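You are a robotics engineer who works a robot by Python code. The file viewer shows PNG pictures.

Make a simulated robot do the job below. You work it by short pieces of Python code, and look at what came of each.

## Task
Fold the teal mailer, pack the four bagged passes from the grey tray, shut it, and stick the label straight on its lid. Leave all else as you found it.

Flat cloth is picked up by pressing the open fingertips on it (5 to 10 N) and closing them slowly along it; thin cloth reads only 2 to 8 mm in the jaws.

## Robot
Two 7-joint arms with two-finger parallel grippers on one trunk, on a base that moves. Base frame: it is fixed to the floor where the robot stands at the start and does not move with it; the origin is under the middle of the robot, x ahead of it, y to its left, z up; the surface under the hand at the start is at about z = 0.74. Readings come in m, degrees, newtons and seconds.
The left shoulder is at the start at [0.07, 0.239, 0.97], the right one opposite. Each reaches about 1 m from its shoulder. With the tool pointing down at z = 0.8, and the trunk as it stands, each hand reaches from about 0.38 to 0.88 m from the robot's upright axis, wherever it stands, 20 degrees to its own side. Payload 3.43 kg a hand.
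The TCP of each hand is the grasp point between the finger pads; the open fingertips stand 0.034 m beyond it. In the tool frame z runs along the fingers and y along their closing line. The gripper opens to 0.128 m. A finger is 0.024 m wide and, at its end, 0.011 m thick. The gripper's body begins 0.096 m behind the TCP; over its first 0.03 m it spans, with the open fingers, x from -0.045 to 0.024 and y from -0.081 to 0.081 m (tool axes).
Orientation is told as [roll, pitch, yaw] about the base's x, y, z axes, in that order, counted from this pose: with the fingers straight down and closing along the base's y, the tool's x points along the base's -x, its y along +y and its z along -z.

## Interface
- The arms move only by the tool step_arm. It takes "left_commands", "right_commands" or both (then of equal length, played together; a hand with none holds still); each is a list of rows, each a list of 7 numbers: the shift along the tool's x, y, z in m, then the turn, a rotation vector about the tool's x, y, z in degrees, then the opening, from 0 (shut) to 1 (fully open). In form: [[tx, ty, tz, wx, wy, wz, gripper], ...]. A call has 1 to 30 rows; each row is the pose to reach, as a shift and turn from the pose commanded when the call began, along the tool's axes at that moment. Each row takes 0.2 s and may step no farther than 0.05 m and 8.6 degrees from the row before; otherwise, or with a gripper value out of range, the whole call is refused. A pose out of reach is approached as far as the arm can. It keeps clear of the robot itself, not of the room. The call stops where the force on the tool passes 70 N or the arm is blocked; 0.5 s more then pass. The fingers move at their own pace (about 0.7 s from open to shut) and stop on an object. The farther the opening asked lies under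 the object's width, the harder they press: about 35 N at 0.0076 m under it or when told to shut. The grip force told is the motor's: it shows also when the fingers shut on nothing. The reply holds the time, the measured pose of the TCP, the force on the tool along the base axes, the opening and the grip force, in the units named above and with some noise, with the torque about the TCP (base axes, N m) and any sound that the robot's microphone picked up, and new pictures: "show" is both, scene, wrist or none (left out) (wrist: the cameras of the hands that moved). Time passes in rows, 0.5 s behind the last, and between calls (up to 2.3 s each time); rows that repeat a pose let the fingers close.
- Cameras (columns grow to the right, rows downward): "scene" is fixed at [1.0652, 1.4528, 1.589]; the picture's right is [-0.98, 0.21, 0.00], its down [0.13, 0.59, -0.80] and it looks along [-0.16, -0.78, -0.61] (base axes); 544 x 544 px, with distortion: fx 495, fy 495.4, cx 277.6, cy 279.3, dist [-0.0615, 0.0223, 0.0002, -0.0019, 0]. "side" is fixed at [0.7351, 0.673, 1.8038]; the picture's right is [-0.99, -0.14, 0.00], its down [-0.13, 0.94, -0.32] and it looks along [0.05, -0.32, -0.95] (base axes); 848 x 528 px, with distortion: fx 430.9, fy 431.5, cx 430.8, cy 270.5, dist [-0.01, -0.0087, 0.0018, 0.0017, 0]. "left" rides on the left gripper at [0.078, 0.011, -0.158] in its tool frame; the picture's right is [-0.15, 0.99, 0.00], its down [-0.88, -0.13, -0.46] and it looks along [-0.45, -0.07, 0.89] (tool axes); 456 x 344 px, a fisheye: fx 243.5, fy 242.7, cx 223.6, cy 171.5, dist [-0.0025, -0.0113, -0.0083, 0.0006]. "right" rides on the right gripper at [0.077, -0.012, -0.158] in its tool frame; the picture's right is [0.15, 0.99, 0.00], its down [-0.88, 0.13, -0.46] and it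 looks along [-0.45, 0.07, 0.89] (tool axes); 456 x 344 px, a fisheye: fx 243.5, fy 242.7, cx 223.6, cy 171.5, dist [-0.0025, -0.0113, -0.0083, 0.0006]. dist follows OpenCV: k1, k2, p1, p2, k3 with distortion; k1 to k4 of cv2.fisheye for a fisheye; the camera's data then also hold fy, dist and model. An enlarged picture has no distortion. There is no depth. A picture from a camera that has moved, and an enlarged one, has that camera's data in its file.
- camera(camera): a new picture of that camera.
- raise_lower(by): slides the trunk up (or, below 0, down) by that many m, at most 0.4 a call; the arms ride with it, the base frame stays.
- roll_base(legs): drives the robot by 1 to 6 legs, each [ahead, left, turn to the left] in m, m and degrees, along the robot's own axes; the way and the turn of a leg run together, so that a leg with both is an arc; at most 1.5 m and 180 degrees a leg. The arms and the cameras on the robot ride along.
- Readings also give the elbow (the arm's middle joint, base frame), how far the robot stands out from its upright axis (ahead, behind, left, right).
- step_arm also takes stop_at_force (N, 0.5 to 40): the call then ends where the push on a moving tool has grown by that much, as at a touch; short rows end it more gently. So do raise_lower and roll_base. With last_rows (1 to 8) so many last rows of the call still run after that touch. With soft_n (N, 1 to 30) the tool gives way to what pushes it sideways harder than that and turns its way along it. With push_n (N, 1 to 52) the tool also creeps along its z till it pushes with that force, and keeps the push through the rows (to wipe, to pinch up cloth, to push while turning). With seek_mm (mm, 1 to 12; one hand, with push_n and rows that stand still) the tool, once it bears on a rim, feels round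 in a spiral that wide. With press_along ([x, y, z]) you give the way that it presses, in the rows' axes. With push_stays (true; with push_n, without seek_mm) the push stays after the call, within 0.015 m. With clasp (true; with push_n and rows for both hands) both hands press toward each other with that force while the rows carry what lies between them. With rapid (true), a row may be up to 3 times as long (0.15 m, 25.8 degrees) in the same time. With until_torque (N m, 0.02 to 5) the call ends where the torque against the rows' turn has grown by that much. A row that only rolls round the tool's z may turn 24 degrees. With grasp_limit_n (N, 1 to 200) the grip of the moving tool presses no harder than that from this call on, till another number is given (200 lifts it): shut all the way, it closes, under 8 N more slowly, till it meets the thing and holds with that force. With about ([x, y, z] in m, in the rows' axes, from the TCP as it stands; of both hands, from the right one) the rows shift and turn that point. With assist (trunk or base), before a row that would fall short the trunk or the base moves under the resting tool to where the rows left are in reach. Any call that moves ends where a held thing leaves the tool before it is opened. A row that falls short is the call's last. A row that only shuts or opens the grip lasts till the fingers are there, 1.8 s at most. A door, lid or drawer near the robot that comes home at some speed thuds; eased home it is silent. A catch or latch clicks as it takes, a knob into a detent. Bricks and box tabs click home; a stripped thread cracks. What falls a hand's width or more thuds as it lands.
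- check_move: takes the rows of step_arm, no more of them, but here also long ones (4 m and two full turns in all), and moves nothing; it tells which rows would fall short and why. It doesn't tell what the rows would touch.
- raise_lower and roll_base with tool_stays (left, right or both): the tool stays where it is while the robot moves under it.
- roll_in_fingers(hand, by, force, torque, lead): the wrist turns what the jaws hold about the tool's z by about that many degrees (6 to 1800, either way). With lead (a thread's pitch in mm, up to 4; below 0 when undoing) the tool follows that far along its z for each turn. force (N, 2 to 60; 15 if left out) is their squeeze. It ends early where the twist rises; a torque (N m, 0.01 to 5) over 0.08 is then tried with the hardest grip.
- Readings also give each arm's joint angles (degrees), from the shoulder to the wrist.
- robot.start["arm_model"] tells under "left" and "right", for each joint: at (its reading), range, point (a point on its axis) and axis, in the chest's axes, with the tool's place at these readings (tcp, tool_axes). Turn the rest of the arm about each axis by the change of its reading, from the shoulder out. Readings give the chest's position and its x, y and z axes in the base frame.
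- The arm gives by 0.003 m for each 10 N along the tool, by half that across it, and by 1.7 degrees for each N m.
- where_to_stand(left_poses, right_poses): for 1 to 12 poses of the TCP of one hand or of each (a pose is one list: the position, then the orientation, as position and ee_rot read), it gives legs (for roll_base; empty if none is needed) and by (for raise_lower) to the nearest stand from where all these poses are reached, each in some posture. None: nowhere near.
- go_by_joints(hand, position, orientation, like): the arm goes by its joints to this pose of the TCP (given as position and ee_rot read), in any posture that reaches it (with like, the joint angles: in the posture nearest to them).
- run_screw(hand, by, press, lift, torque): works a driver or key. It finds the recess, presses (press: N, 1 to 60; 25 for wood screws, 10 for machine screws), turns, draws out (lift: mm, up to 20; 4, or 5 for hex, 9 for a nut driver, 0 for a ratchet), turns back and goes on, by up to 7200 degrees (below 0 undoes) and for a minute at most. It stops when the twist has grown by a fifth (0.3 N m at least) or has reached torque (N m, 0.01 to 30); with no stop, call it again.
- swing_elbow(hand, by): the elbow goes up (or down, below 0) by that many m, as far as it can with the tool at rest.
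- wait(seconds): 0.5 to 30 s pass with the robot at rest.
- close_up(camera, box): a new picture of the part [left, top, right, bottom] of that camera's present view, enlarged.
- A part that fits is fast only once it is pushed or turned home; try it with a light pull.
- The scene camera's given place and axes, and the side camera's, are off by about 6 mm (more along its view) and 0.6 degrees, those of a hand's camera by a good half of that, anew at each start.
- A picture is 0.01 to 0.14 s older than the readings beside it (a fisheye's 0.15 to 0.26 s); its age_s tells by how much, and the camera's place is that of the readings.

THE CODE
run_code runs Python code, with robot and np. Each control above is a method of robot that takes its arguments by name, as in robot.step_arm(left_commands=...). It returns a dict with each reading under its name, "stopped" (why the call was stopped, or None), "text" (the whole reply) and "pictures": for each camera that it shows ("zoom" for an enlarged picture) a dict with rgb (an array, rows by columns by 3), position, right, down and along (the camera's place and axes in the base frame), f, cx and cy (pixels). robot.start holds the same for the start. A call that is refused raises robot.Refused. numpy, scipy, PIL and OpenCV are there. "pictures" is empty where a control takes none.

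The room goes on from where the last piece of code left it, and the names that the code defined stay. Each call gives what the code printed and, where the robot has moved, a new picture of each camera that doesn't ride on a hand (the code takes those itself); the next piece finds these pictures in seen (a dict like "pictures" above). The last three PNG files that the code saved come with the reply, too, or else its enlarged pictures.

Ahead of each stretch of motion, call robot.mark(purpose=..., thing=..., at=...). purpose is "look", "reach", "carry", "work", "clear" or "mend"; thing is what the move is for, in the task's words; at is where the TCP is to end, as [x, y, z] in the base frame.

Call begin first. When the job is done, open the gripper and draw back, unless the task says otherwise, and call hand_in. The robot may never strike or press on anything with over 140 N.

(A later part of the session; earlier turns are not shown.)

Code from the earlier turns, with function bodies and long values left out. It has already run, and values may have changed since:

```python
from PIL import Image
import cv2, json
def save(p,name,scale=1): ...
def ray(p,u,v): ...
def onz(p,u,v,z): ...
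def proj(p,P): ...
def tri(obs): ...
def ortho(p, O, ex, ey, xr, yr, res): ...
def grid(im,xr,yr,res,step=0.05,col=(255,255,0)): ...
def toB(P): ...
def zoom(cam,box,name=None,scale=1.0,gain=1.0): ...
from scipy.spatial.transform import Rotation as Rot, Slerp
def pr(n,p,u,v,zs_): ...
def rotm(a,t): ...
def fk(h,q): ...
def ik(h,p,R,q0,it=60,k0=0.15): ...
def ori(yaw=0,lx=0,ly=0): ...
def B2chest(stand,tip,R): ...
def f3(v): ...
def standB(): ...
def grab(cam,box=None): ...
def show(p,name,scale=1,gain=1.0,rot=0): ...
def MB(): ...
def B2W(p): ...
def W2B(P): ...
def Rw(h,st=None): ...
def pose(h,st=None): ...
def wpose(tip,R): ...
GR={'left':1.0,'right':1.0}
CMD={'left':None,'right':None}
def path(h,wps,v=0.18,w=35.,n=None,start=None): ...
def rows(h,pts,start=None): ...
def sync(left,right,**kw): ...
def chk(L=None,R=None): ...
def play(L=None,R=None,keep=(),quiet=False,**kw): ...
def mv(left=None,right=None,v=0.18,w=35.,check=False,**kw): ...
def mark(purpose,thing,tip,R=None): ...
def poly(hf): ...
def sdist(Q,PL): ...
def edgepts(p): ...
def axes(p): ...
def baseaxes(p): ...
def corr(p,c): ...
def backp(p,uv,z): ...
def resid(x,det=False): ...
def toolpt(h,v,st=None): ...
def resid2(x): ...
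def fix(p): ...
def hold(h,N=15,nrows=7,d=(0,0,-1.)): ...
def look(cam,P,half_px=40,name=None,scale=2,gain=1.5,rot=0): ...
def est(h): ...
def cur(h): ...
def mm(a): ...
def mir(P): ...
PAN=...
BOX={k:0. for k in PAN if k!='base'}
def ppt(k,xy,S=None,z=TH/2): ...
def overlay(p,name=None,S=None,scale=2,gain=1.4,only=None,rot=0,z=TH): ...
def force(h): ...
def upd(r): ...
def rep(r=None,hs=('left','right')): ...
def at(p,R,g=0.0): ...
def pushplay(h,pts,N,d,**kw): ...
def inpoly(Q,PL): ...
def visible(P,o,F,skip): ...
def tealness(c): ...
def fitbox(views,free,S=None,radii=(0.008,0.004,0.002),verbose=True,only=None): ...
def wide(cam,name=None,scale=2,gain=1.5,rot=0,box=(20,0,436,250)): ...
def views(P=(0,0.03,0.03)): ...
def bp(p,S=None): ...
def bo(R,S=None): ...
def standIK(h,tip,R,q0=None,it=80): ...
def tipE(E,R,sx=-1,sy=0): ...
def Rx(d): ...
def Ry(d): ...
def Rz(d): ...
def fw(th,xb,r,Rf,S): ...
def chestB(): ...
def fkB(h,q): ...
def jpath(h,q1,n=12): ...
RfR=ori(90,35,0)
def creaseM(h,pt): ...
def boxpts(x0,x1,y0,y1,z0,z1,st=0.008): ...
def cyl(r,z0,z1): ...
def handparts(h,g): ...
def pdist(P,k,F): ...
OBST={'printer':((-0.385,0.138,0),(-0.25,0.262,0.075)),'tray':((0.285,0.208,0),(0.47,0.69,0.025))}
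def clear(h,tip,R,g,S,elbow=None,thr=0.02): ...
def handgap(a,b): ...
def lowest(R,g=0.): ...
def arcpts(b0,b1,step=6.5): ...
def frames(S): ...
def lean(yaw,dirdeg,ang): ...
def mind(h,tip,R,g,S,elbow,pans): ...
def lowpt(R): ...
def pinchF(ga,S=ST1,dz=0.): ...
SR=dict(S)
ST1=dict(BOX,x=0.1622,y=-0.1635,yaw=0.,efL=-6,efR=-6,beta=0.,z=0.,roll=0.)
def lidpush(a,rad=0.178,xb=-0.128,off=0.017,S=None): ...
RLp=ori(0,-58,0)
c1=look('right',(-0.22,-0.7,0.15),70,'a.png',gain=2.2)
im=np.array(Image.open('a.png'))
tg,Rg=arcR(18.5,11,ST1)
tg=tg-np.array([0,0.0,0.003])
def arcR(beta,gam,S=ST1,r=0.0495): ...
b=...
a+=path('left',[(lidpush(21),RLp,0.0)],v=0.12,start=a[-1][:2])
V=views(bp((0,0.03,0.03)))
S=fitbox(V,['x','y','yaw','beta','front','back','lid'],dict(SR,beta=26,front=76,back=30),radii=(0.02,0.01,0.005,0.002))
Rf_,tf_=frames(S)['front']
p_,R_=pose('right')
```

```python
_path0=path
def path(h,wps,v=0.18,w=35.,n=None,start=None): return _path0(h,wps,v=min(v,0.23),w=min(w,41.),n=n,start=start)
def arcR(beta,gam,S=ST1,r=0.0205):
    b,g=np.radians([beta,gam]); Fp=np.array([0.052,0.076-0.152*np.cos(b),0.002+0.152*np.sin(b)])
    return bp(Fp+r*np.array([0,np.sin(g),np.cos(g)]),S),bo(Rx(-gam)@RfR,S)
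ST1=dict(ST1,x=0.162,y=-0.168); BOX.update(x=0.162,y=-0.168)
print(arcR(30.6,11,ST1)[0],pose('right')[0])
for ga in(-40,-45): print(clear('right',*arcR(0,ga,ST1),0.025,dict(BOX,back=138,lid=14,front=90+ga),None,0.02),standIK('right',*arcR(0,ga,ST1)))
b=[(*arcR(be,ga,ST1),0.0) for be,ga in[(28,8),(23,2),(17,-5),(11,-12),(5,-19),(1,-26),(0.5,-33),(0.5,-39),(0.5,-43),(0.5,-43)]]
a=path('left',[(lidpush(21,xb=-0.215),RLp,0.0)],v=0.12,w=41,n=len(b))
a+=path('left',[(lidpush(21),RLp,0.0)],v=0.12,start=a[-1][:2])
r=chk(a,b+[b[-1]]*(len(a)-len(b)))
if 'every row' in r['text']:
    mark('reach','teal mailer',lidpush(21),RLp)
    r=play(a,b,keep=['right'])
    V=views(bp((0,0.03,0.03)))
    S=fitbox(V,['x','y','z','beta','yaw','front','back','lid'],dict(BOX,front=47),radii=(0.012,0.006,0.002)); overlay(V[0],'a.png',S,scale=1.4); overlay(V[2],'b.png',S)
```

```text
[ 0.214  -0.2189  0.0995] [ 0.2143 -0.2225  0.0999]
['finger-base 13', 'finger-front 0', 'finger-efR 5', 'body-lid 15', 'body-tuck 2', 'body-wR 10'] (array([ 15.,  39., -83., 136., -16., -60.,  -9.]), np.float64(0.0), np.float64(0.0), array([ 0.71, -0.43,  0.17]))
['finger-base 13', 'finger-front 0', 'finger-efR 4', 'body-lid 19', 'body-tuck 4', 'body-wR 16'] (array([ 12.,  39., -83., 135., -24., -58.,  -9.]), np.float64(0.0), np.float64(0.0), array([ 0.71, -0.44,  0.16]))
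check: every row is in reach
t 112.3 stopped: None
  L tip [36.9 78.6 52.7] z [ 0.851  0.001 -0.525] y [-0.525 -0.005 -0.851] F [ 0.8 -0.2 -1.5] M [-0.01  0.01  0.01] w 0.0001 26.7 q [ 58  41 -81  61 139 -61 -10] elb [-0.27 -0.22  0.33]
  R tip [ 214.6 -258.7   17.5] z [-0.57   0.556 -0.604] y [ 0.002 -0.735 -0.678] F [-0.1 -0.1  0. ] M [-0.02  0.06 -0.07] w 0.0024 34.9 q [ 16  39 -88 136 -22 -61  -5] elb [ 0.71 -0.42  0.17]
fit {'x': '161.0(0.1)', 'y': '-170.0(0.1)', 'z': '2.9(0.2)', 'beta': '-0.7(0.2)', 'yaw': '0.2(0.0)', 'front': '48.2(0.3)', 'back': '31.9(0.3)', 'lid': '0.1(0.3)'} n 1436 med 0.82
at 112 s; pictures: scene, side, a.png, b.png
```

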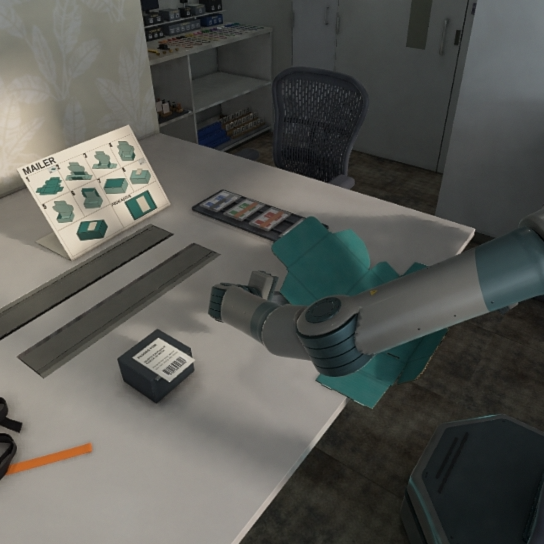

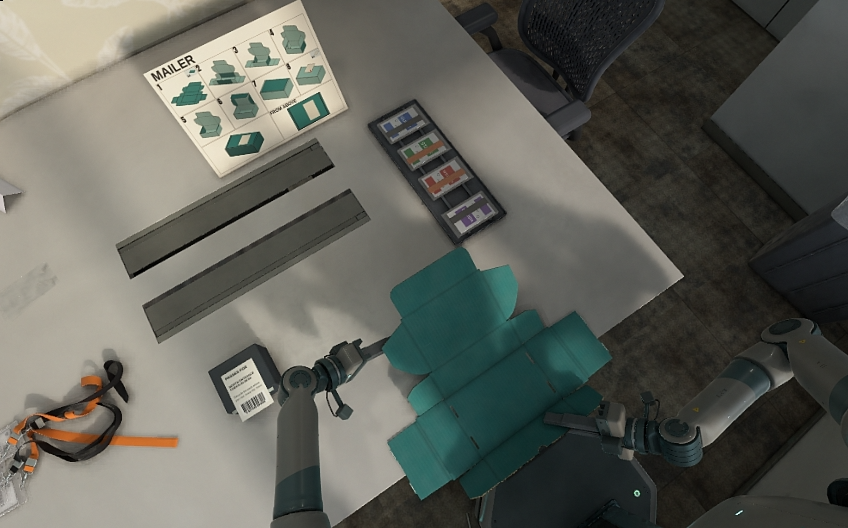

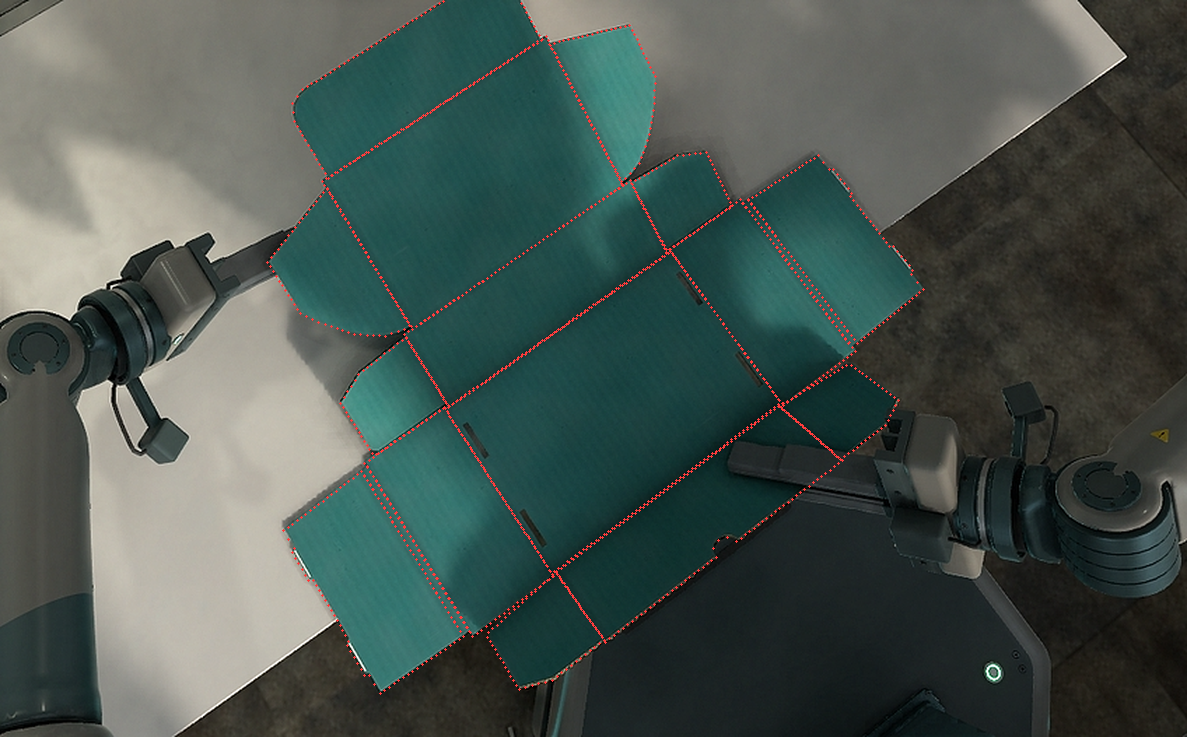

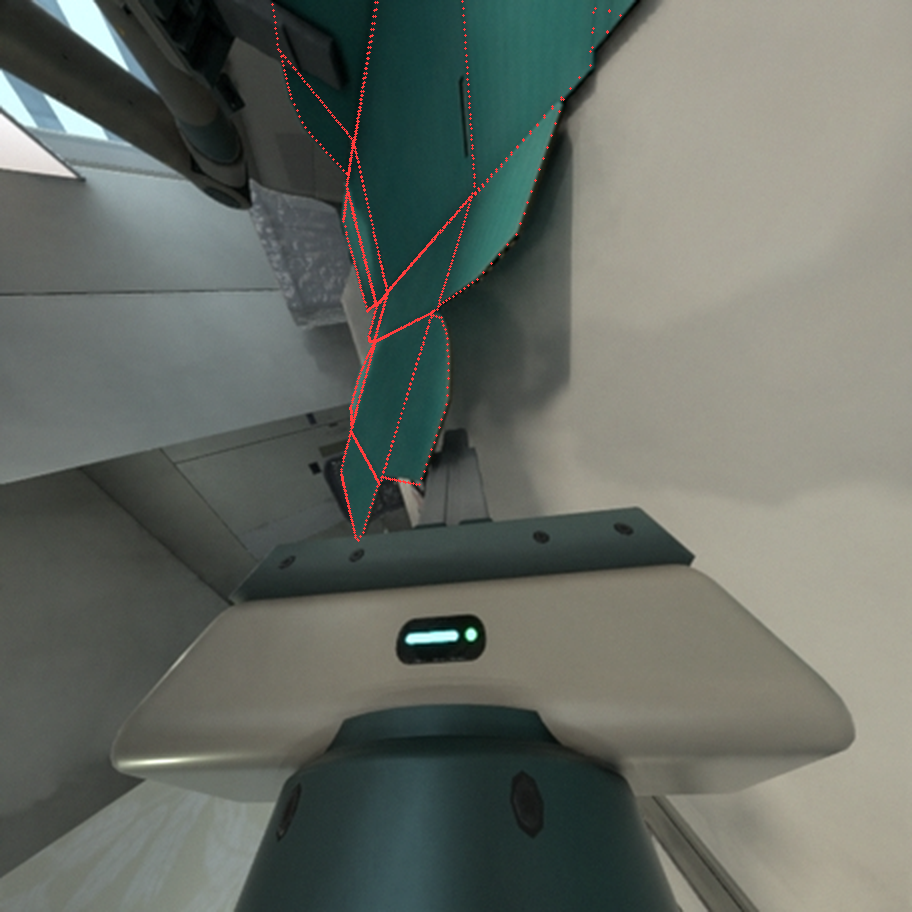

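```python
import inspect
print(BOX); print(ST1); print(CMD); print(GR)
print(PAN)
print(OBST)
print(pose('left')); print(pose('right'))
```

```text
{'front': 90, 'back': 35, 'lid': -2, 'tuck': 0.0, 'efR': -6, 'ebR': 0.0, 'wR': 0.0, 'oR': 0.0, 'sR': 0.0, 'iR': 0.0, 'efL': -6, 'ebL': 0.0, 'wL': 0.0, 'oL': 0.0, 'sL': 0.0, 'iL': 0.0, 'x': 0.162, 'y': -0.168, 'yaw': 0.0, 'beta': 0.0, 'z': 0.0, 'roll': 0.0}
{'front': np.float64(87.86253155514585), 'back': np.float64(37.19937695210191), 'lid': np.float64(-1.7114484007384645), 'tuck': 0.0, 'efR': -6, 'ebR': 0.0, 'wR': 0.0, 'oR': 0.0, 'sR': 0.0, 'iR': 0.0, 'efL': -6, 'ebL': 0.0, 'wL': 0.0, 'oL': 0.0, 'sL': 0.0, 'iL': 0.0, 'x': 0.162, 'y': -0.168, 'yaw': 0.0, 'beta': 0.0, 'z': 0.0, 'roll': 0.0}
{'left': None, 'right': (array([ 0.214 , -0.258 ,  0.0183]), array([[ 0.8192, -0.    , -0.5736],
       [ 0.3912, -0.7314,  0.5587],
       [-0.4195, -0.682 , -0.5991]]))}
{'left': 0.0, 'right': 0.0}
{'base': (None, None, None, array([[-0.1175, -0.076 ],
       [ 0.1175, -0.076 ],
       [ 0.1175,  0.076 ],
       [-0.1175,  0.076 ]])), 'front': ('base', (0, -0.076), (-1, 0), array([[-0.1145, -0.076 ],
       [-0.1145, -0.1536],
       [-0.01  , -0.1536],
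       [-0.007 , -0.146 ],
       [ 0.    , -0.1436],
       [ 0.007 , -0.146 ],
       [ 0.01  , -0.1536],
       [ 0.1145, -0.1536],
       [ 0.1145, -0.076 ]])), 'back': ('base', (0, 0.076), (1, 0), array([[-0.1145,  0.076 ],
       [ 0.1145,  0.076 ],
       [ 0.1145,  0.1545],
       [-0.1145,  0.1545]])), 'lid': ('back', (0, 0.1545), (1, 0), array([[-0.107 ,  0.1545],
       [ 0.107 ,  0.1545],
       [ 0.107 ,  0.304 ],
       [-0.107 ,  0.304 ]])), 'tuck': ('lid', (0, 0.3035), (1, 0), array([[-0.102 ,  0.3035],
       [ 0.102 ,  0.3035],
       [ 0.1016,  0.357 ],
       [ 0.096 ,  0.37  ],
       [ 0.084 ,  0.375 ],
       [-0.084 ,  0.375 ],
       [-0.096 ,  0.37  ],
       [-0.1016,  0.357 ]])), 'efR': ('front', (0.114, 0), (0, -1), array([[ 0.114 , -0.078 ],
       [ 0.184 , -0.079 ],
       [ 0.1865, -0.082 ],
       [ 0.1865, -0.1357],
       [ 0.162 , -0.1484],
       [ 0.114 , -0.1518]])), 'ebR': ('back', (0.114, 0), (0, -1), array([[0.114 , 0.078 ],
       [0.184 , 0.079 ],
       [0.1865, 0.082 ],
       [0.1865, 0.1357],
       [0.162 , 0.1484],
       [0.114 , 0.1518]])), 'wR': ('lid', (0.1065, 0), (0, -1), array([[0.1065, 0.157 ],
       [0.128 , 0.163 ],
       [0.148 , 0.1797],
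       [0.1637, 0.201 ],
       [0.1753, 0.221 ],
       [0.1752, 0.2724],
       [0.1065, 0.297 ]])), 'oR': ('base', (0.1175, 0), (0, -1), array([[ 0.1175, -0.0773],
       [ 0.196 , -0.0773],
       [ 0.196 ,  0.0773],
       [ 0.1175,  0.0773]])), 'sR': ('oR', (0.1955, 0), (0, -1), array([[ 0.1955, -0.0736],
       [ 0.2015, -0.0736],
       [ 0.2015,  0.0736],
       [ 0.1955,  0.0736]])), 'iR': ('sR', (0.2015, 0), (0, -1), array([[ 0.2015, -0.0734],
       [ 0.278 , -0.0703],
       [ 0.278 , -0.055 ],
       [ 0.281 , -0.053 ],
       [ 0.281 , -0.028 ],
       [ 0.278 , -0.026 ],
       [ 0.278 ,  0.026 ],
       [ 0.281 ,  0.028 ],
       [ 0.281 ,  0.053 ],
       [ 0.278 ,  0.055 ],
       [ 0.278 ,  0.0703],
       [ 0.2015,  0.0734]])), 'efL': ('front', (-0.114, 0), (0, 1), array([[-0.114 , -0.078 ],
       [-0.184 , -0.079 ],
       [-0.1865, -0.082 ],
       [-0.1865, -0.1357],
       [-0.162 , -0.1484],
       [-0.114 , -0.1518]])), 'ebL': ('back', (-0.114, 0), (0, 1), array([[-0.114 ,  0.078 ],
       [-0.184 ,  0.079 ],
       [-0.1865,  0.082 ],
       [-0.1865,  0.1357],
       [-0.162 ,  0.1484],
       [-0.114 ,  0.1518]])), 'wL': ('lid', (-0.1065, 0), (0, 1), array([[-0.1065,  0.157 ],
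       [-0.128 ,  0.163 ],
       [-0.148 ,  0.1797],
       [-0.1637,  0.201 ],
       [-0.1753,  0.221 ],
       [-0.1752,  0.2724],
       [-0.1065,  0.297 ]])), 'oL': ('base', (-0.1175, 0), (0, 1), array([[-0.1175, -0.0773],
       [-0.196 , -0.0773],
       [-0.196 ,  0.0773],
       [-0.1175,  0.0773]])), 'sL': ('oL', (-0.1955, 0), (0, 1), array([[-0.1955, -0.0736],
       [-0.2015, -0.0736],
       [-0.2015,  0.0736],
       [-0.1955,  0.0736]])), 'iL': ('sL', (-0.2015, 0), (0, 1), array([[-0.2015, -0.0734],
       [-0.278 , -0.0703],
       [-0.278 , -0.055 ],
       [-0.281 , -0.053 ],
       [-0.281 , -0.028 ],
       [-0.278 , -0.026 ],
       [-0.278 ,  0.026 ],
       [-0.281 ,  0.028 ],
       [-0.281 ,  0.053 ],
       [-0.278 ,  0.055 ],
       [-0.278 ,  0.0703],
       [-0.2015,  0.0734]]))}
{'printer': ((-0.385, 0.138, 0), (-0.25, 0.262, 0.075)), 'tray': ((0.285, 0.208, 0), (0.47, 0.69, 0.025))}
(array([0.0369, 0.0786, 0.0527]), array([[ 0.0033, -0.5255,  0.8508],
       [-1.    , -0.0047,  0.001 ],
       [ 0.0035, -0.8508, -0.5255]]))
(array([ 0.2146, -0.2587,  0.0175]), array([[ 0.8214,  0.0021, -0.5703],
       [ 0.3881, -0.7348,  0.5563],
       [-0.4179, -0.6783, -0.6044]]))
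at 112 s; pictures: none, as the robot has not moved
```

```python
V=views((0.16,-0.1,0.04))
S=dict(ST1); S['front']=48; S['back']=32; S['lid']=0
overlay(V[0],'v0.png',S); overlay(V[1],'v1.png',S); overlay(V[2],'v2.png',S)
```

```text
at 112 s; pictures: v0.png, v1.png, v2.png
```

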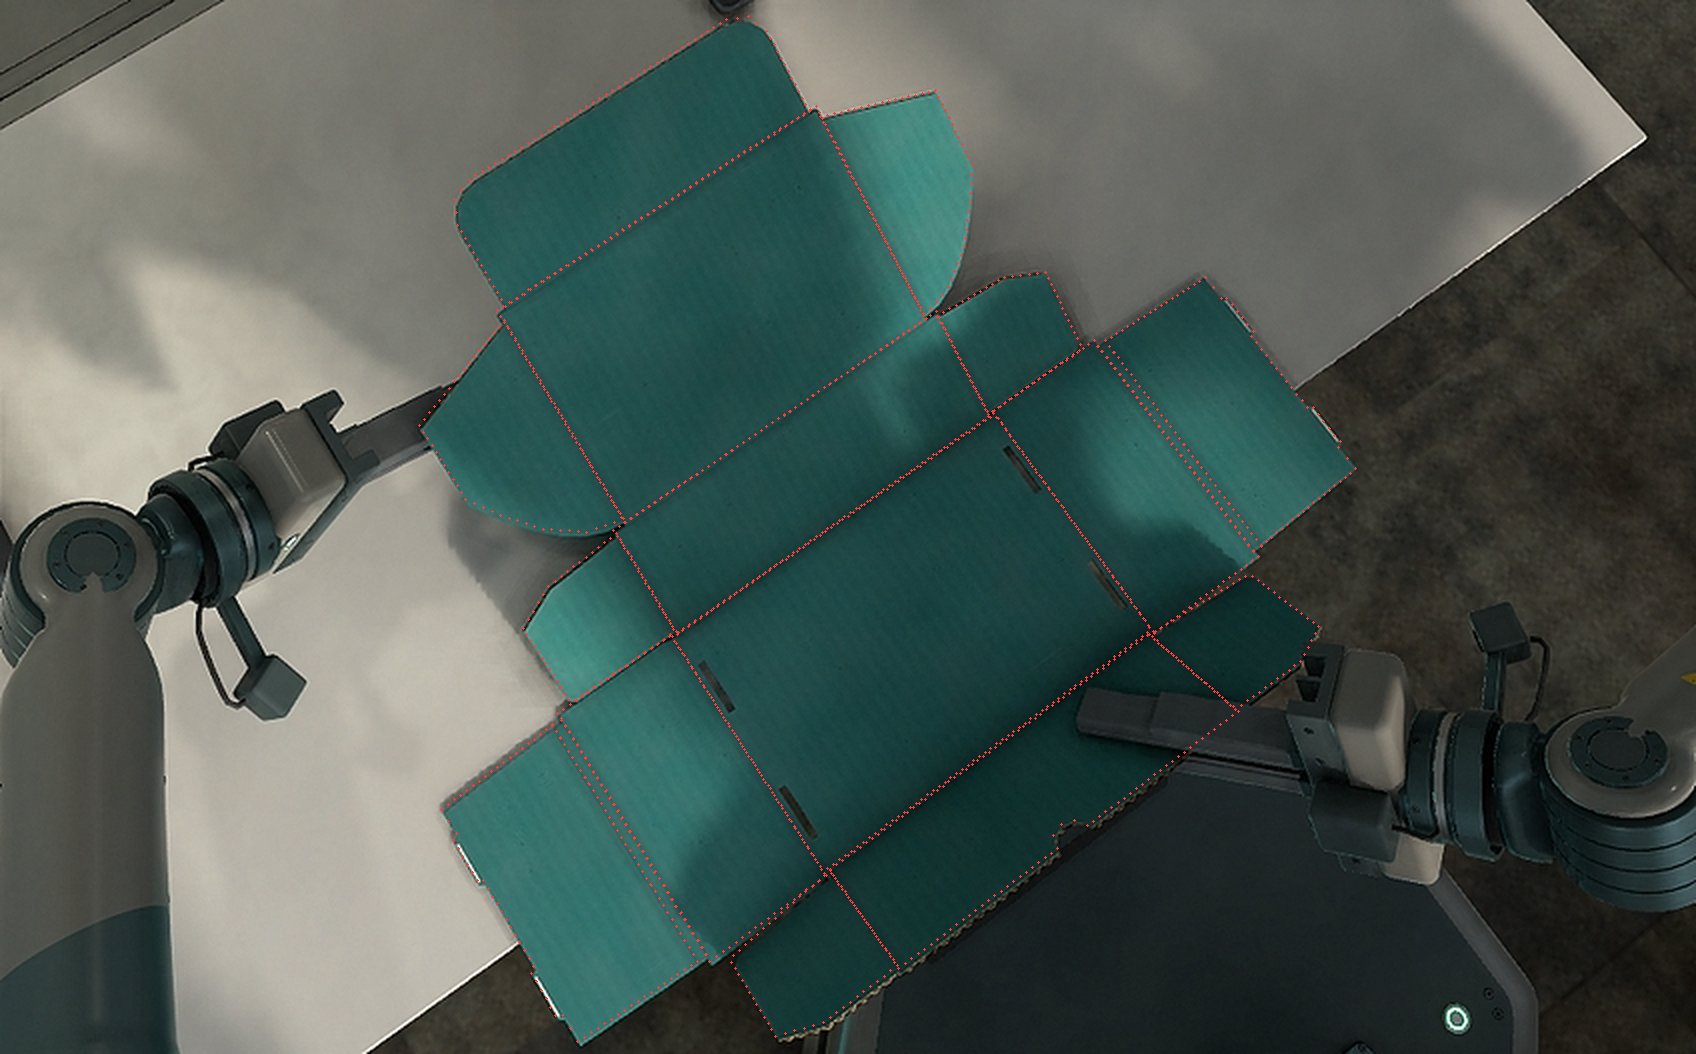

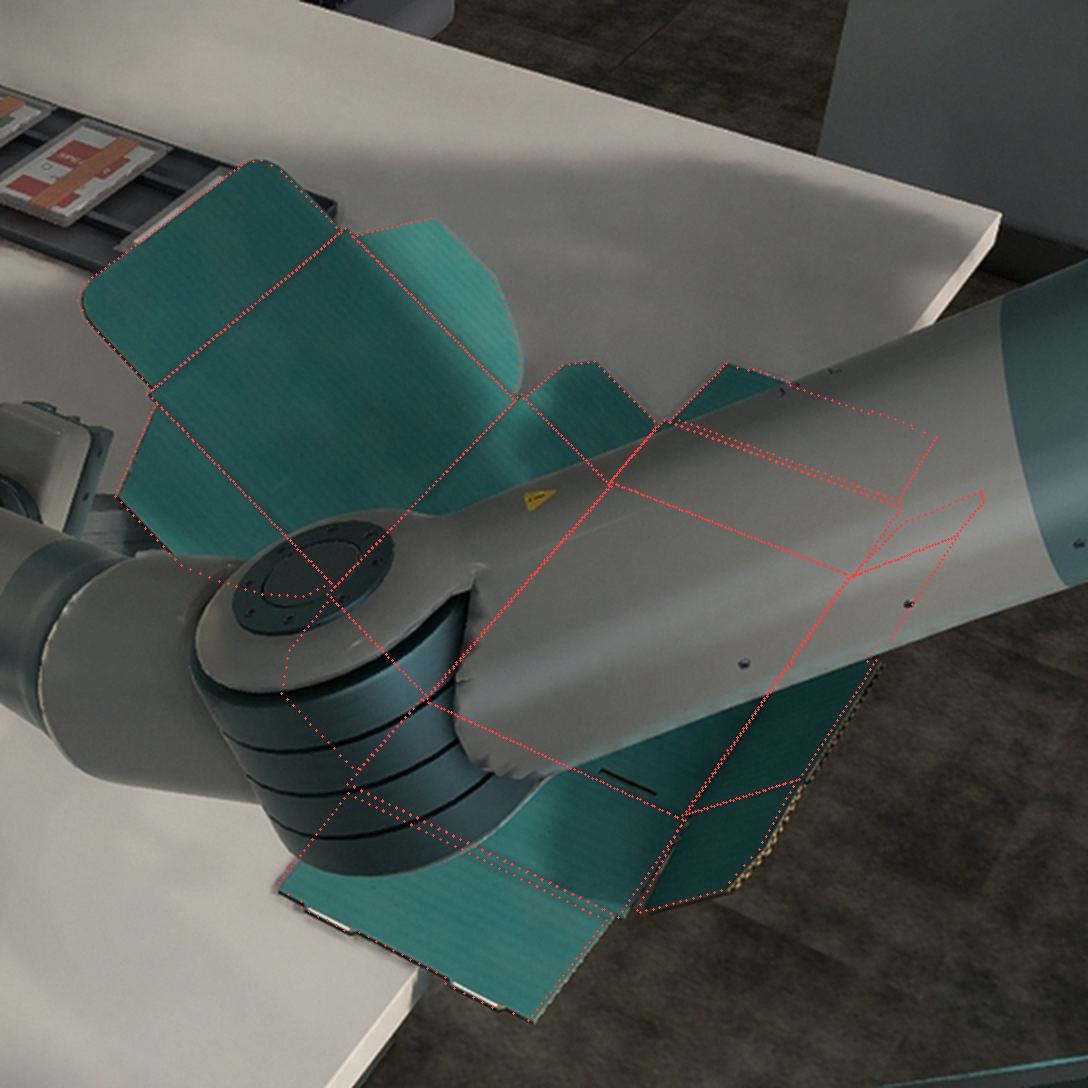

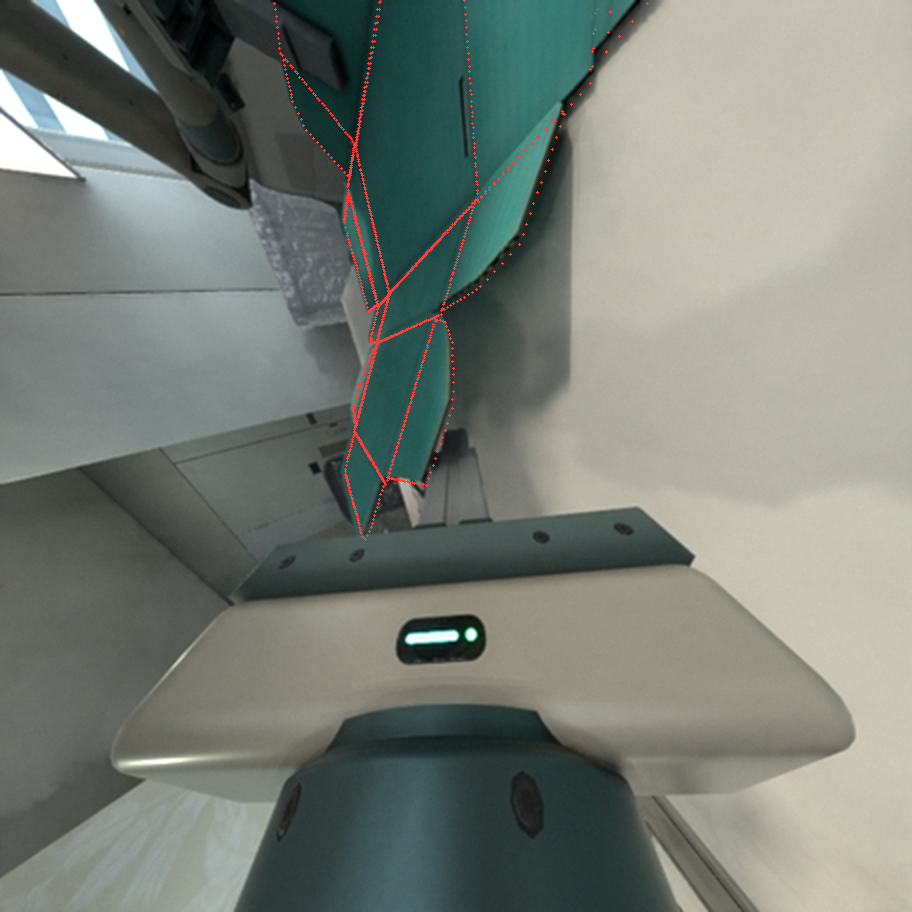

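```python
print('front M',creaseM('right',bp((0.052,-0.076,0.002),ST1)), force('right'))
from scipy.optimize import minimize
def sim(front_held=48,rest_f=82,sig=0.48,k=0.003,My=0.17,amax=160):
    g=9.81*sig; out=[]; x=np.array([0,32.,0]); rb=48.
    for a in np.arange(25,amax+1,3.):
        t=np.radians(a); P=np.array([0.152+0.178*np.cos(t),0.178*np.sin(t)])
        def geo(x):
            be,ba,li=np.radians(x); H=0.152*np.array([np.cos(be),np.sin(be)]); d1=np.array([np.cos(be+ba),np.sin(be+ba)]); Lh=H+0.0785*d1
            d2=np.array([np.cos(be+ba+li),np.sin(be+ba+li)]); return H,d1,Lh,d2
        def E(x):
            H,d1,Lh,d2=geo(x); e=g*(0.086*H[1]/2+0.028*(H+0.039*d1)[1]+0.046*(Lh+0.072*d2)[1]+0.014*(Lh+0.185*d2)[1])
            r=np.pi/180; e+=0.5*k*(front_held+x[0]-rest_f)**2*r
            db=x[1]-rb; e+=(0.5*k*db**2 if db<My/k else My*db-0.5*My**2/k)*r+0.5*0.1*max(0,x[1]-140)**2*r
            e+=0.5*0.017*x[2]**2*r
            return e*100
        def con(x):
            H,d1,Lh,d2=geo(x); n=np.array([-d2[1],d2[0]]); return (Lh-P)@n*100
        s=minimize(E,x,constraints=[{'type':'ineq','fun':con}],bounds=[(0,90),(0,170),(-60,60)],method='SLSQP',options={'ftol':1e-10,'maxiter':300}); x=s.x
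        rb=max(rb,x[1]-My/k); H,d1,Lh,d2=geo(x); out.append((a,*x.round(0),round((P-Lh)@d2*1000)))
    return out
for o in sim()[::3]: print(o)
```

```text
front M [-0.0148  0.0532 -0.0737] [-0.0664 -0.0748  0.    ]
(np.float64(25.0), np.float64(0.0), np.float64(32.0), np.float64(-1.0), 99)
(np.float64(34.0), np.float64(0.0), np.float64(35.0), np.float64(-1.0), 100)
(np.float64(43.0), np.float64(1.0), np.float64(42.0), np.float64(-1.0), 98)
(np.float64(52.0), np.float64(5.0), np.float64(44.0), np.float64(-0.0), 90)
(np.float64(61.0), np.float64(9.0), np.float64(47.0), np.float64(-0.0), 80)
(np.float64(70.0), np.float64(13.0), np.float64(51.0), np.float64(0.0), 69)
(np.float64(79.0), np.float64(18.0), np.float64(54.0), np.float64(0.0), 56)
(np.float64(88.0), np.float64(23.0), np.float64(58.0), np.float64(1.0), 41)
(np.float64(97.0), np.float64(29.0), np.float64(62.0), np.float64(1.0), 23)
(np.float64(106.0), np.float64(37.0), np.float64(66.0), np.float64(0.0), 3)
(np.float64(115.0), np.float64(48.0), np.float64(70.0), np.float64(-0.0), -23)
(np.float64(124.0), np.float64(64.0), np.float64(65.0), np.float64(-3.0), -62)
(np.float64(133.0), np.float64(79.0), np.float64(52.0), np.float64(-7.0), -95)
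(np.float64(142.0), np.float64(88.0), np.float64(37.0), np.float64(-9.0), -118)
(np.float64(151.0), np.float64(0.0), np.float64(0.0), np.float64(-20.0), -250)
(np.float64(160.0), np.float64(0.0), np.float64(0.0), np.float64(-14.0), -253)
at 112 s; pictures: none, as the robot has not moved
```

```python
S2=dict(ST1); S2.update(front=48,back=32,lid=0)
V=views((0.16,-0.1,0.04))
S2=fitbox(V,['x','y','yaw','front','back','lid','wL'],S2)
def wingp(a,S,rad=0.166,xb=-0.128,phi=20,back=0.):
    t=np.radians(a); u=np.array([0,np.cos(t),np.sin(t)]); n=np.array([0,-np.sin(t),np.cos(t)]); f=np.radians(phi)
    z=np.array([np.cos(f),0,0])-np.sin(f)*u; y=-n; R=np.c_[np.cross(y,z),y,z]
    return bp(np.array([xb,0.076,0.0015])+rad*u-back*z,S),bo(R,S)
q=None
for a in [32,50,70,90,110,130,142]:
    tip,R=wingp(a,S2); q,e,er,el=standIK('left',tip,R,q); S=dict(S2); S['back']=a
    print(a,(tip*1000).round(),q,e,er,el,clear('left',tip,R,0.02,S,el,0.015),clear('right',*CMD['right'],0.02,S,None,0.015),handgap((tip,R,0.02),(*CMD['right'],0.02)))
print([ (j['range']) for j in robot.start['arm_model']['left']['joints']] if 'joints' in robot.start['arm_model']['left'] else robot.start['arm_model']['left'])
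```

```text
fit {'x': '161.4(0.1)', 'y': '-168.6(0.1)', 'yaw': '0.2(0.0)', 'front': '46.2(0.2)', 'back': '35.3(0.2)', 'lid': '-2.8(0.3)', 'wL': '-1.1(0.3)'} n 1442 med 0.97
32 [33. 48. 89.] [  55.   20.  -43.   17.  119. -109.  -59.] 0.007 0.3 [-0.15 -0.18  0.29] ['finger-wL -1', 'wrist-printer 14'] ['finger-base 13', 'finger-front -1', 'finger-efR 5'] 341
50 [ 33.  14. 129.] [ 41.  34. -36.  58. 121. -94. -54.] 0.0 0.0 [-0.24 -0.26  0.25] ['finger-wL -1'] ['finger-base 13', 'finger-front -1', 'finger-efR 5'] 321
70 [ 33. -36. 157.] [ 29.  42. -28.  84. 118. -83. -61.] 0.0 0.0 [-0.29 -0.34  0.24] ['finger-wL -1'] ['finger-base 13', 'finger-front -1', 'finger-efR 5'] 293
90 [ 33. -93. 168.] [ 15.  46. -17. 102. 114. -74. -73.] 0.0 0.0 [-0.32 -0.42  0.22] ['finger-wL -1'] ['finger-base 13', 'finger-front -1', 'finger-efR 5'] 261
110 [  33. -150.  157.] [ -3.  45.  -6. 114. 110. -68. -91.] 0.0 0.0 [-0.32 -0.5   0.2 ] ['finger-wL -1'] ['finger-base 13', 'finger-front -1', 'finger-efR 5'] 228
130 [  34. -200.  129.] [ -17.   36.    5.  119.  106.  -68. -115.] 0.0 0.0 [-0.27 -0.59  0.17] ['finger-wL -1'] ['finger-base 13', 'finger-front -1', 'finger-efR 5'] 197
142 [  34. -224.  104.] [ -22.   27.   12.  117.  105.  -73. -132.] 0.0 0.0 [-0.22 -0.64  0.15] ['finger-wL -1'] ['finger-base 13', 'finger-front -1', 'finger-efR 5', 'body-tuck 7', 'body-wR 14'] 181
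{'at': [22.09, 118.68, -2.72, 123.89, 123.76, -91.77, 28.06], 'range': [[-66.0, 170.0], [-23.0, 147.0], [-147.0, 147.0], [2.0, 144.0], [-164.0, 164.0], [-115.0, 115.0], [-172.0, 172.0]], 'point': [[0.0672, 0.1612, 0.0009], [0.0672, 0.2374, 0.0011], [0.0438, 0.35, 0.0584], [0.02, 0.6136, 0.2032], [0.1271, 0.587, 0.2251], [0.329, 0.4794, 0.2328], [0.3292, 0.4796, 0.1778]], 'axis': [[0.0, -1.0, -0.0021], [0.9255, -0.0008, 0.3788], [0.1818, -0.8764, -0.4459], [0.2881, 0.4811, -0.828], [-0.8818, 0.4703, -0.0336], [-0.4704, -0.8824, -0.0052], [-0.0048, -0.0033, 1.0]], 'slides': [False, False, False, False, False, False, False], 'tcp': [0.3301, 0.4802, -0.0032], 'tool_axes': [[-1.0, 0.0001, -0.0048], [0.0001, 1.0, 0.0033], [0.0048, 0.0033, -1.0]]}
at 112 s; pictures: 325_zoom.png, 326_zoom.png, 327_zoom.png
```

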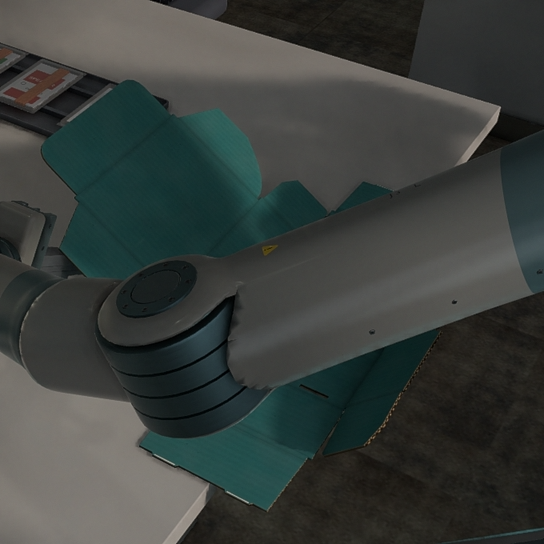

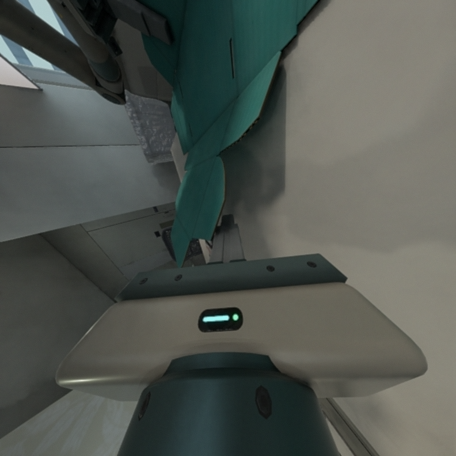

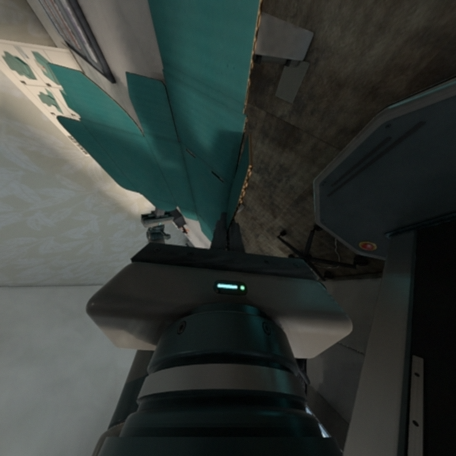

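```python
rep()
S2b=dict(S2)
ql=None;qr=None
for a,be,fr in [(33,0,46),(50,10,46),(65,25,45),(80,40,44),(90,50,42),(90,25,68),(90,0,90)]:
    tip,R=wingp(a,S2,phi=28); ql,e,er,el=standIK('left',tip,R,ql); S=dict(S2); S.update(back=a+be,beta=be,front=fr,lid=0)
    gam=fr+be-90; tr,Rr=arcR(be,gam); qr,e2,er2,elr=standIK('right',tr,Rr,qr)
    print(a,be,'L',ql,e,el,clear('left',tip,R,0.02,S,el,0.02),'\n    R',qr,e2,elr,clear('right',tr,Rr,0.02,S,elr,0.02),handgap((tip,R,0.02),(tr,Rr,0.02)))
```

```text
L tip [36.9 78.6 52.7] z [ 0.851  0.001 -0.525] y [-0.525 -0.005 -0.851] F [ 0.8 -0.2 -1.5] M [-0.01  0.01  0.01] w 0.0001 26.7 q [ 58  41 -81  61 139 -61 -10] elb [-0.27 -0.22  0.33]
  R tip [ 214.6 -258.7   17.5] z [-0.57   0.556 -0.604] y [ 0.002 -0.735 -0.678] F [-0.1 -0.1  0. ] M [-0.02  0.06 -0.07] w 0.0024 34.9 q [ 16  39 -88 136 -22 -61  -5] elb [ 0.71 -0.42  0.17]
33 0 L [  58.   20.  -54.   16.  122. -111.  -61.] 0.014 [-0.14 -0.16  0.31] ['finger-lid 14', 'finger-wL -1'] 
    R [ 12.  39. -82. 135. -21. -58. -10.] 0.0 [ 0.71 -0.44  0.16] ['finger-base 9', 'finger-front 1', 'finger-efR 3'] 338
50 10 L [ 47.  35. -46.  57. 122. -95. -55.] 0.0 [-0.24 -0.24  0.28] ['finger-lid 14', 'finger-wL -1'] 
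    R [ 17.  38. -77. 141.  -1. -66. -13.] 0.0 [ 0.7  -0.41  0.17] ['finger-base 10', 'finger-front 1', 'finger-efR 3'] 306
65 25 L [ 39.  43. -40.  80. 119. -85. -57.] 0.0 [-0.29 -0.3   0.27] ['finger-lid 14', 'finger-wL -1'] 
    R [ 30.  37. -72. 143.  26. -74.  -8.] 0.0 [ 0.69 -0.33  0.2 ] ['finger-base 11', 'finger-front 0', 'finger-efR 4'] 261
80 40 L [ 29.  49. -32.  97. 115. -75. -62.] 0.0 [-0.33 -0.36  0.27] ['finger-lid 14', 'finger-wL -1'] 
    R [ 44.  37. -71. 137.  52. -72.  -3.] 0.0 [ 0.69 -0.26  0.26] ['finger-base 12', 'finger-front 0', 'finger-efR 4'] 210
90 50 L [ 20.  52. -26. 107. 111. -69. -67.] 0.0 [-0.35 -0.4   0.26] ['finger-lid 14', 'finger-wL -1'] 
    R [ 52.  37. -72. 131.  67. -69.  -4.] 0.0 [ 0.7  -0.23  0.29] ['finger-base 13', 'finger-front 0', 'finger-efR 5', 'body-tuck 15'] 181
90 25 L [ 19.  51. -25. 107. 110. -70. -67.] 0.0 [-0.34 -0.4   0.26] ['finger-lid 14', 'finger-wL -1'] 
    R [ 46.  38. -76. 132.  59. -66.  -3.] 0.0 [ 0.7  -0.26  0.26] ['finger-base 13', 'finger-front 0', 'finger-efR 5'] 214
90 0 L [ 19.  51. -24. 107. 110. -71. -66.] 0.0 [-0.34 -0.4   0.25] ['finger-lid 14', 'finger-wL -1'] 
    R [ 37.  38. -78. 129.  49. -62.  -7.] 0.0 [ 0.7  -0.3   0.23] ['finger-base 13', 'finger-front 0', 'finger-efR 5'] 240
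at 112 s; pictures: none, as the robot has not moved
```

```python
def scan(h,pts,S,thr=0.008,every=1,ik=False):
    q=None
    for i,(p,R,g) in enumerate(pts):
        if i%every and i!=len(pts)-1: continue
        el=None; s=''
        if ik: q,e,er,el=standIK(h,p,R,q); s='%s %s %s'%(q.astype(int),e,el)
        print(i,(p*1000).round(),round(g,2),s,clear(h,p,R,g,S(i) if callable(S) else S,el,thr))
PHI=12
t0,R0=wingp(33.7,S2,phi=PHI)
R0=Rx(-1.2)@R0
tb=t0-0.064*R0[:,2]
p,R=pose('left')
Rm=Rot.from_matrix([R,R0]).mean([0.5,0.5]).as_matrix()
Lp=path('left',[(p+[-0.058,-0.008,0.012],Rm,0.1),(tb,R0,0.36),(t0,R0,0.36)],v=0.12)
scan('left',Lp,S2,ik=True); chk(Lp)
```

```text
0 [18. 76. 57.] 0.03 [ 46  36 -52  53 122 -76 -13] 0.0 [-0.25 -0.25  0.27] ['finger-wL 6']
1 [ 0. 74. 60.] 0.06 [ 44  32 -39  46 116 -86 -22] 0.0 [-0.23 -0.24  0.26] []
2 [-18.  71.  64.] 0.09 [ 46  29 -33  35 113 -94 -33] 0.0 [-0.21 -0.23  0.26] []
3 [-23.  67.  74.] 0.17 [  48   27  -30   27  112 -101  -42] 0.0 [-0.2  -0.21  0.27] ['finger-wL 6']
4 [-26.  62.  86.] 0.25 [  55   23  -27   10  106 -109  -56] 0.001 [-0.17 -0.18  0.3 ] ['finger-wL 6']
5 [-29.  57.  97.] 0.33 [  58   21  -21    2  100 -114  -65] 0.012 [-0.16 -0.16  0.32] []
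6 [-14.  53.  99.] 0.36 [  56   20  -19    5   99 -114  -65] 0.007 [-0.16 -0.17  0.31] []
7 [ 9. 49. 96.] 0.36 [  58   18  -15    2   93 -113  -68] 0.008 [-0.14 -0.16  0.32] []
8 [33. 45. 94.] 0.36 [ 170  -22   -4    2  103 -115 -172] 1.165 [ 0.14 -0.49  0.91] []
check: left hand would fall short: row 6, 7 (row 6: the arm is stretched; short by 0.004 m and 3.0 degrees; another posture of the arm reaches the last pose; with assist the robot looks for a place from which the rows are in reach)
at 112 s; pictures: scene, side
```

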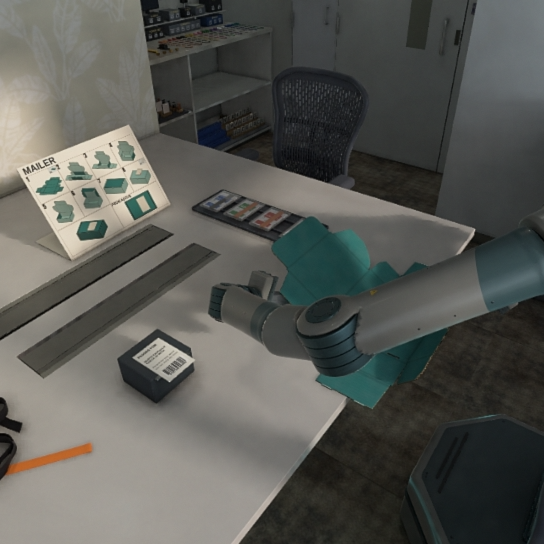

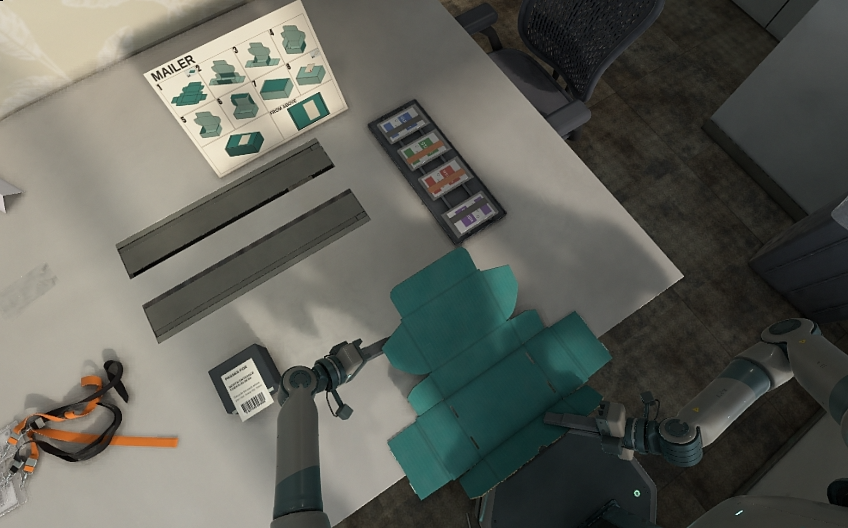

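```python
PHI=3; RAD=0.156
t0,R0=wingp(33.9,S2,phi=PHI,rad=RAD)
R0=Rx(-1.4)@R0
tb=t0-0.064*R0[:,2]
p,R=pose('left')
Rm=Rot.from_matrix([R,R0]).mean([0.5,0.5]).as_matrix()
Lp=path('left',[(p+[-0.062,-0.012,0.008],Rm,0.1),(tb,R0,0.36),(t0,R0,0.36)],v=0.12)
scan('left',Lp,S2,thr=0.015,ik=True); r=chk(Lp)
ql=None
for a in (34,60,90):
    tip,R=wingp(a,S2,phi=PHI,rad=RAD); ql,e,er,el=standIK('left',tip,R,ql); S=dict(S2); be=(a-34)/56*50; S.update(back=a+be,beta=be,front=44,lid=0); print(a,ql,el,clear('left',tip,R,0.02,S,el,0.02))
```

```text
0 [19. 75. 55.] 0.03 [ 45  36 -51  55 122 -74 -11] 0.0 [-0.25 -0.25  0.27] ['finger-wL 6']
1 [ 2. 72. 57.] 0.06 [ 41  33 -37  51 116 -82 -18] 0.0 [-0.24 -0.26  0.25] ['finger-wL 11']
2 [-16.  68.  60.] 0.09 [ 40  31 -29  44 114 -89 -27] 0.0 [-0.22 -0.26  0.24] []
3 [-26.  63.  65.] 0.13 [ 40  29 -25  39 113 -94 -35] 0.0 [-0.22 -0.25  0.24] ['finger-wL 12']
4 [-28.  55.  73.] 0.21 [ 40  28 -22  36 114 -98 -41] 0.0 [-0.21 -0.25  0.24] ['finger-wL 7']
5 [-29.  47.  81.] 0.28 [  41   27  -20   32  115 -102  -47] 0.0 [-0.2  -0.25  0.24] ['finger-wL 13']
6 [-31.  39.  90.] 0.36 [  42   26  -19   27  116 -107  -54] 0.0 [-0.2  -0.24  0.24] []
7 [-11.  38.  90.] 0.36 [  39   26  -19   33  117 -104  -52] 0.0 [-0.19 -0.25  0.23] []
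8 [11. 37. 89.] 0.36 [  37   25  -19   38  118 -101  -49] 0.0 [-0.19 -0.26  0.22] []
9 [33. 36. 89.] 0.36 [ 35  24 -19  42 118 -98 -47] 0.0 [-0.18 -0.27  0.21] []
check: every row is in reach
34 [ 37.  28. -31.  43. 128. -94. -51.] [-0.2  -0.27  0.22] ['finger-lid 19', 'finger-wL -1']
60 [ 24.  32. -17.  70. 123. -88. -61.] [-0.24 -0.35  0.18] ['finger-lid 19', 'finger-wL -1']
90 [  9.  34.  -6.  91. 121. -84. -83.] [-0.25 -0.43  0.16] ['finger-lid 19', 'finger-wL -1']
at 112 s; pictures: scene, side
```

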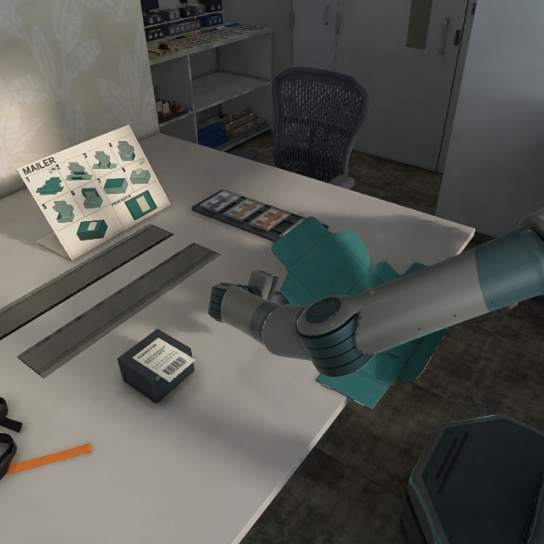

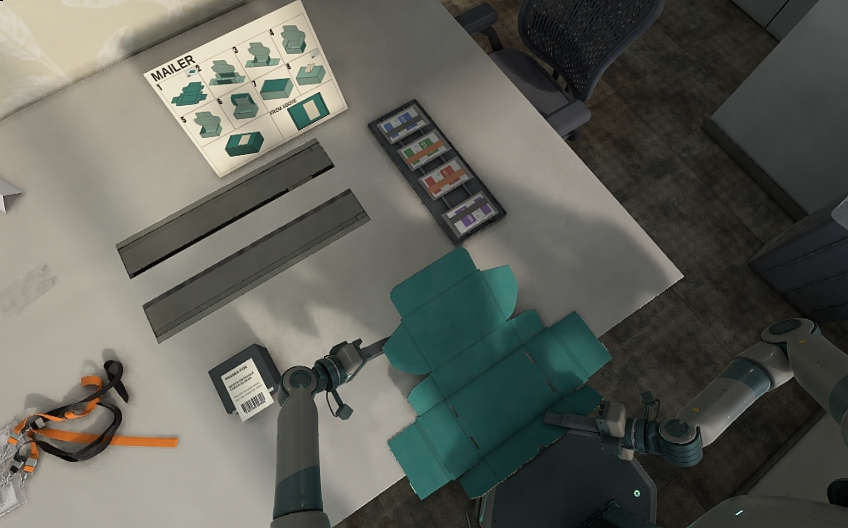

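```python
mark('reach','lid wing of the teal mailer',t0,R0)
Lp2=Lp+[(t0,R0,0.)]
play(L=Lp2,keep=['left'])
rep(None,['right'])
V=views((0.16,-0.1,0.04)); overlay(V[2],'v2.png',S2)
```

```text
t 115.4 stopped: None
  L tip [32.  36.2 85.5] z [ 0.999 -0.043 -0.031] y [-0.003  0.538 -0.843] F [-0.2 -0.7  0.2] M [-0.06  0.   -0.06] w 0.0022 34.9 q [ 40  32 -45  44 140 -90 -53] elb [-0.23 -0.26  0.23]
  R tip [ 214.7 -258.6   17.4] z [-0.571  0.557 -0.603] y [ 0.002 -0.734 -0.679] F [ 0.7  0.7 -0.2] M [-0.07 -0.06 -0.03] w 0.0024 35.1 q [ 16  39 -88 136 -22 -60  -5] elb [ 0.71 -0.42  0.17]
at 115 s; pictures: scene, side, v2.png
```

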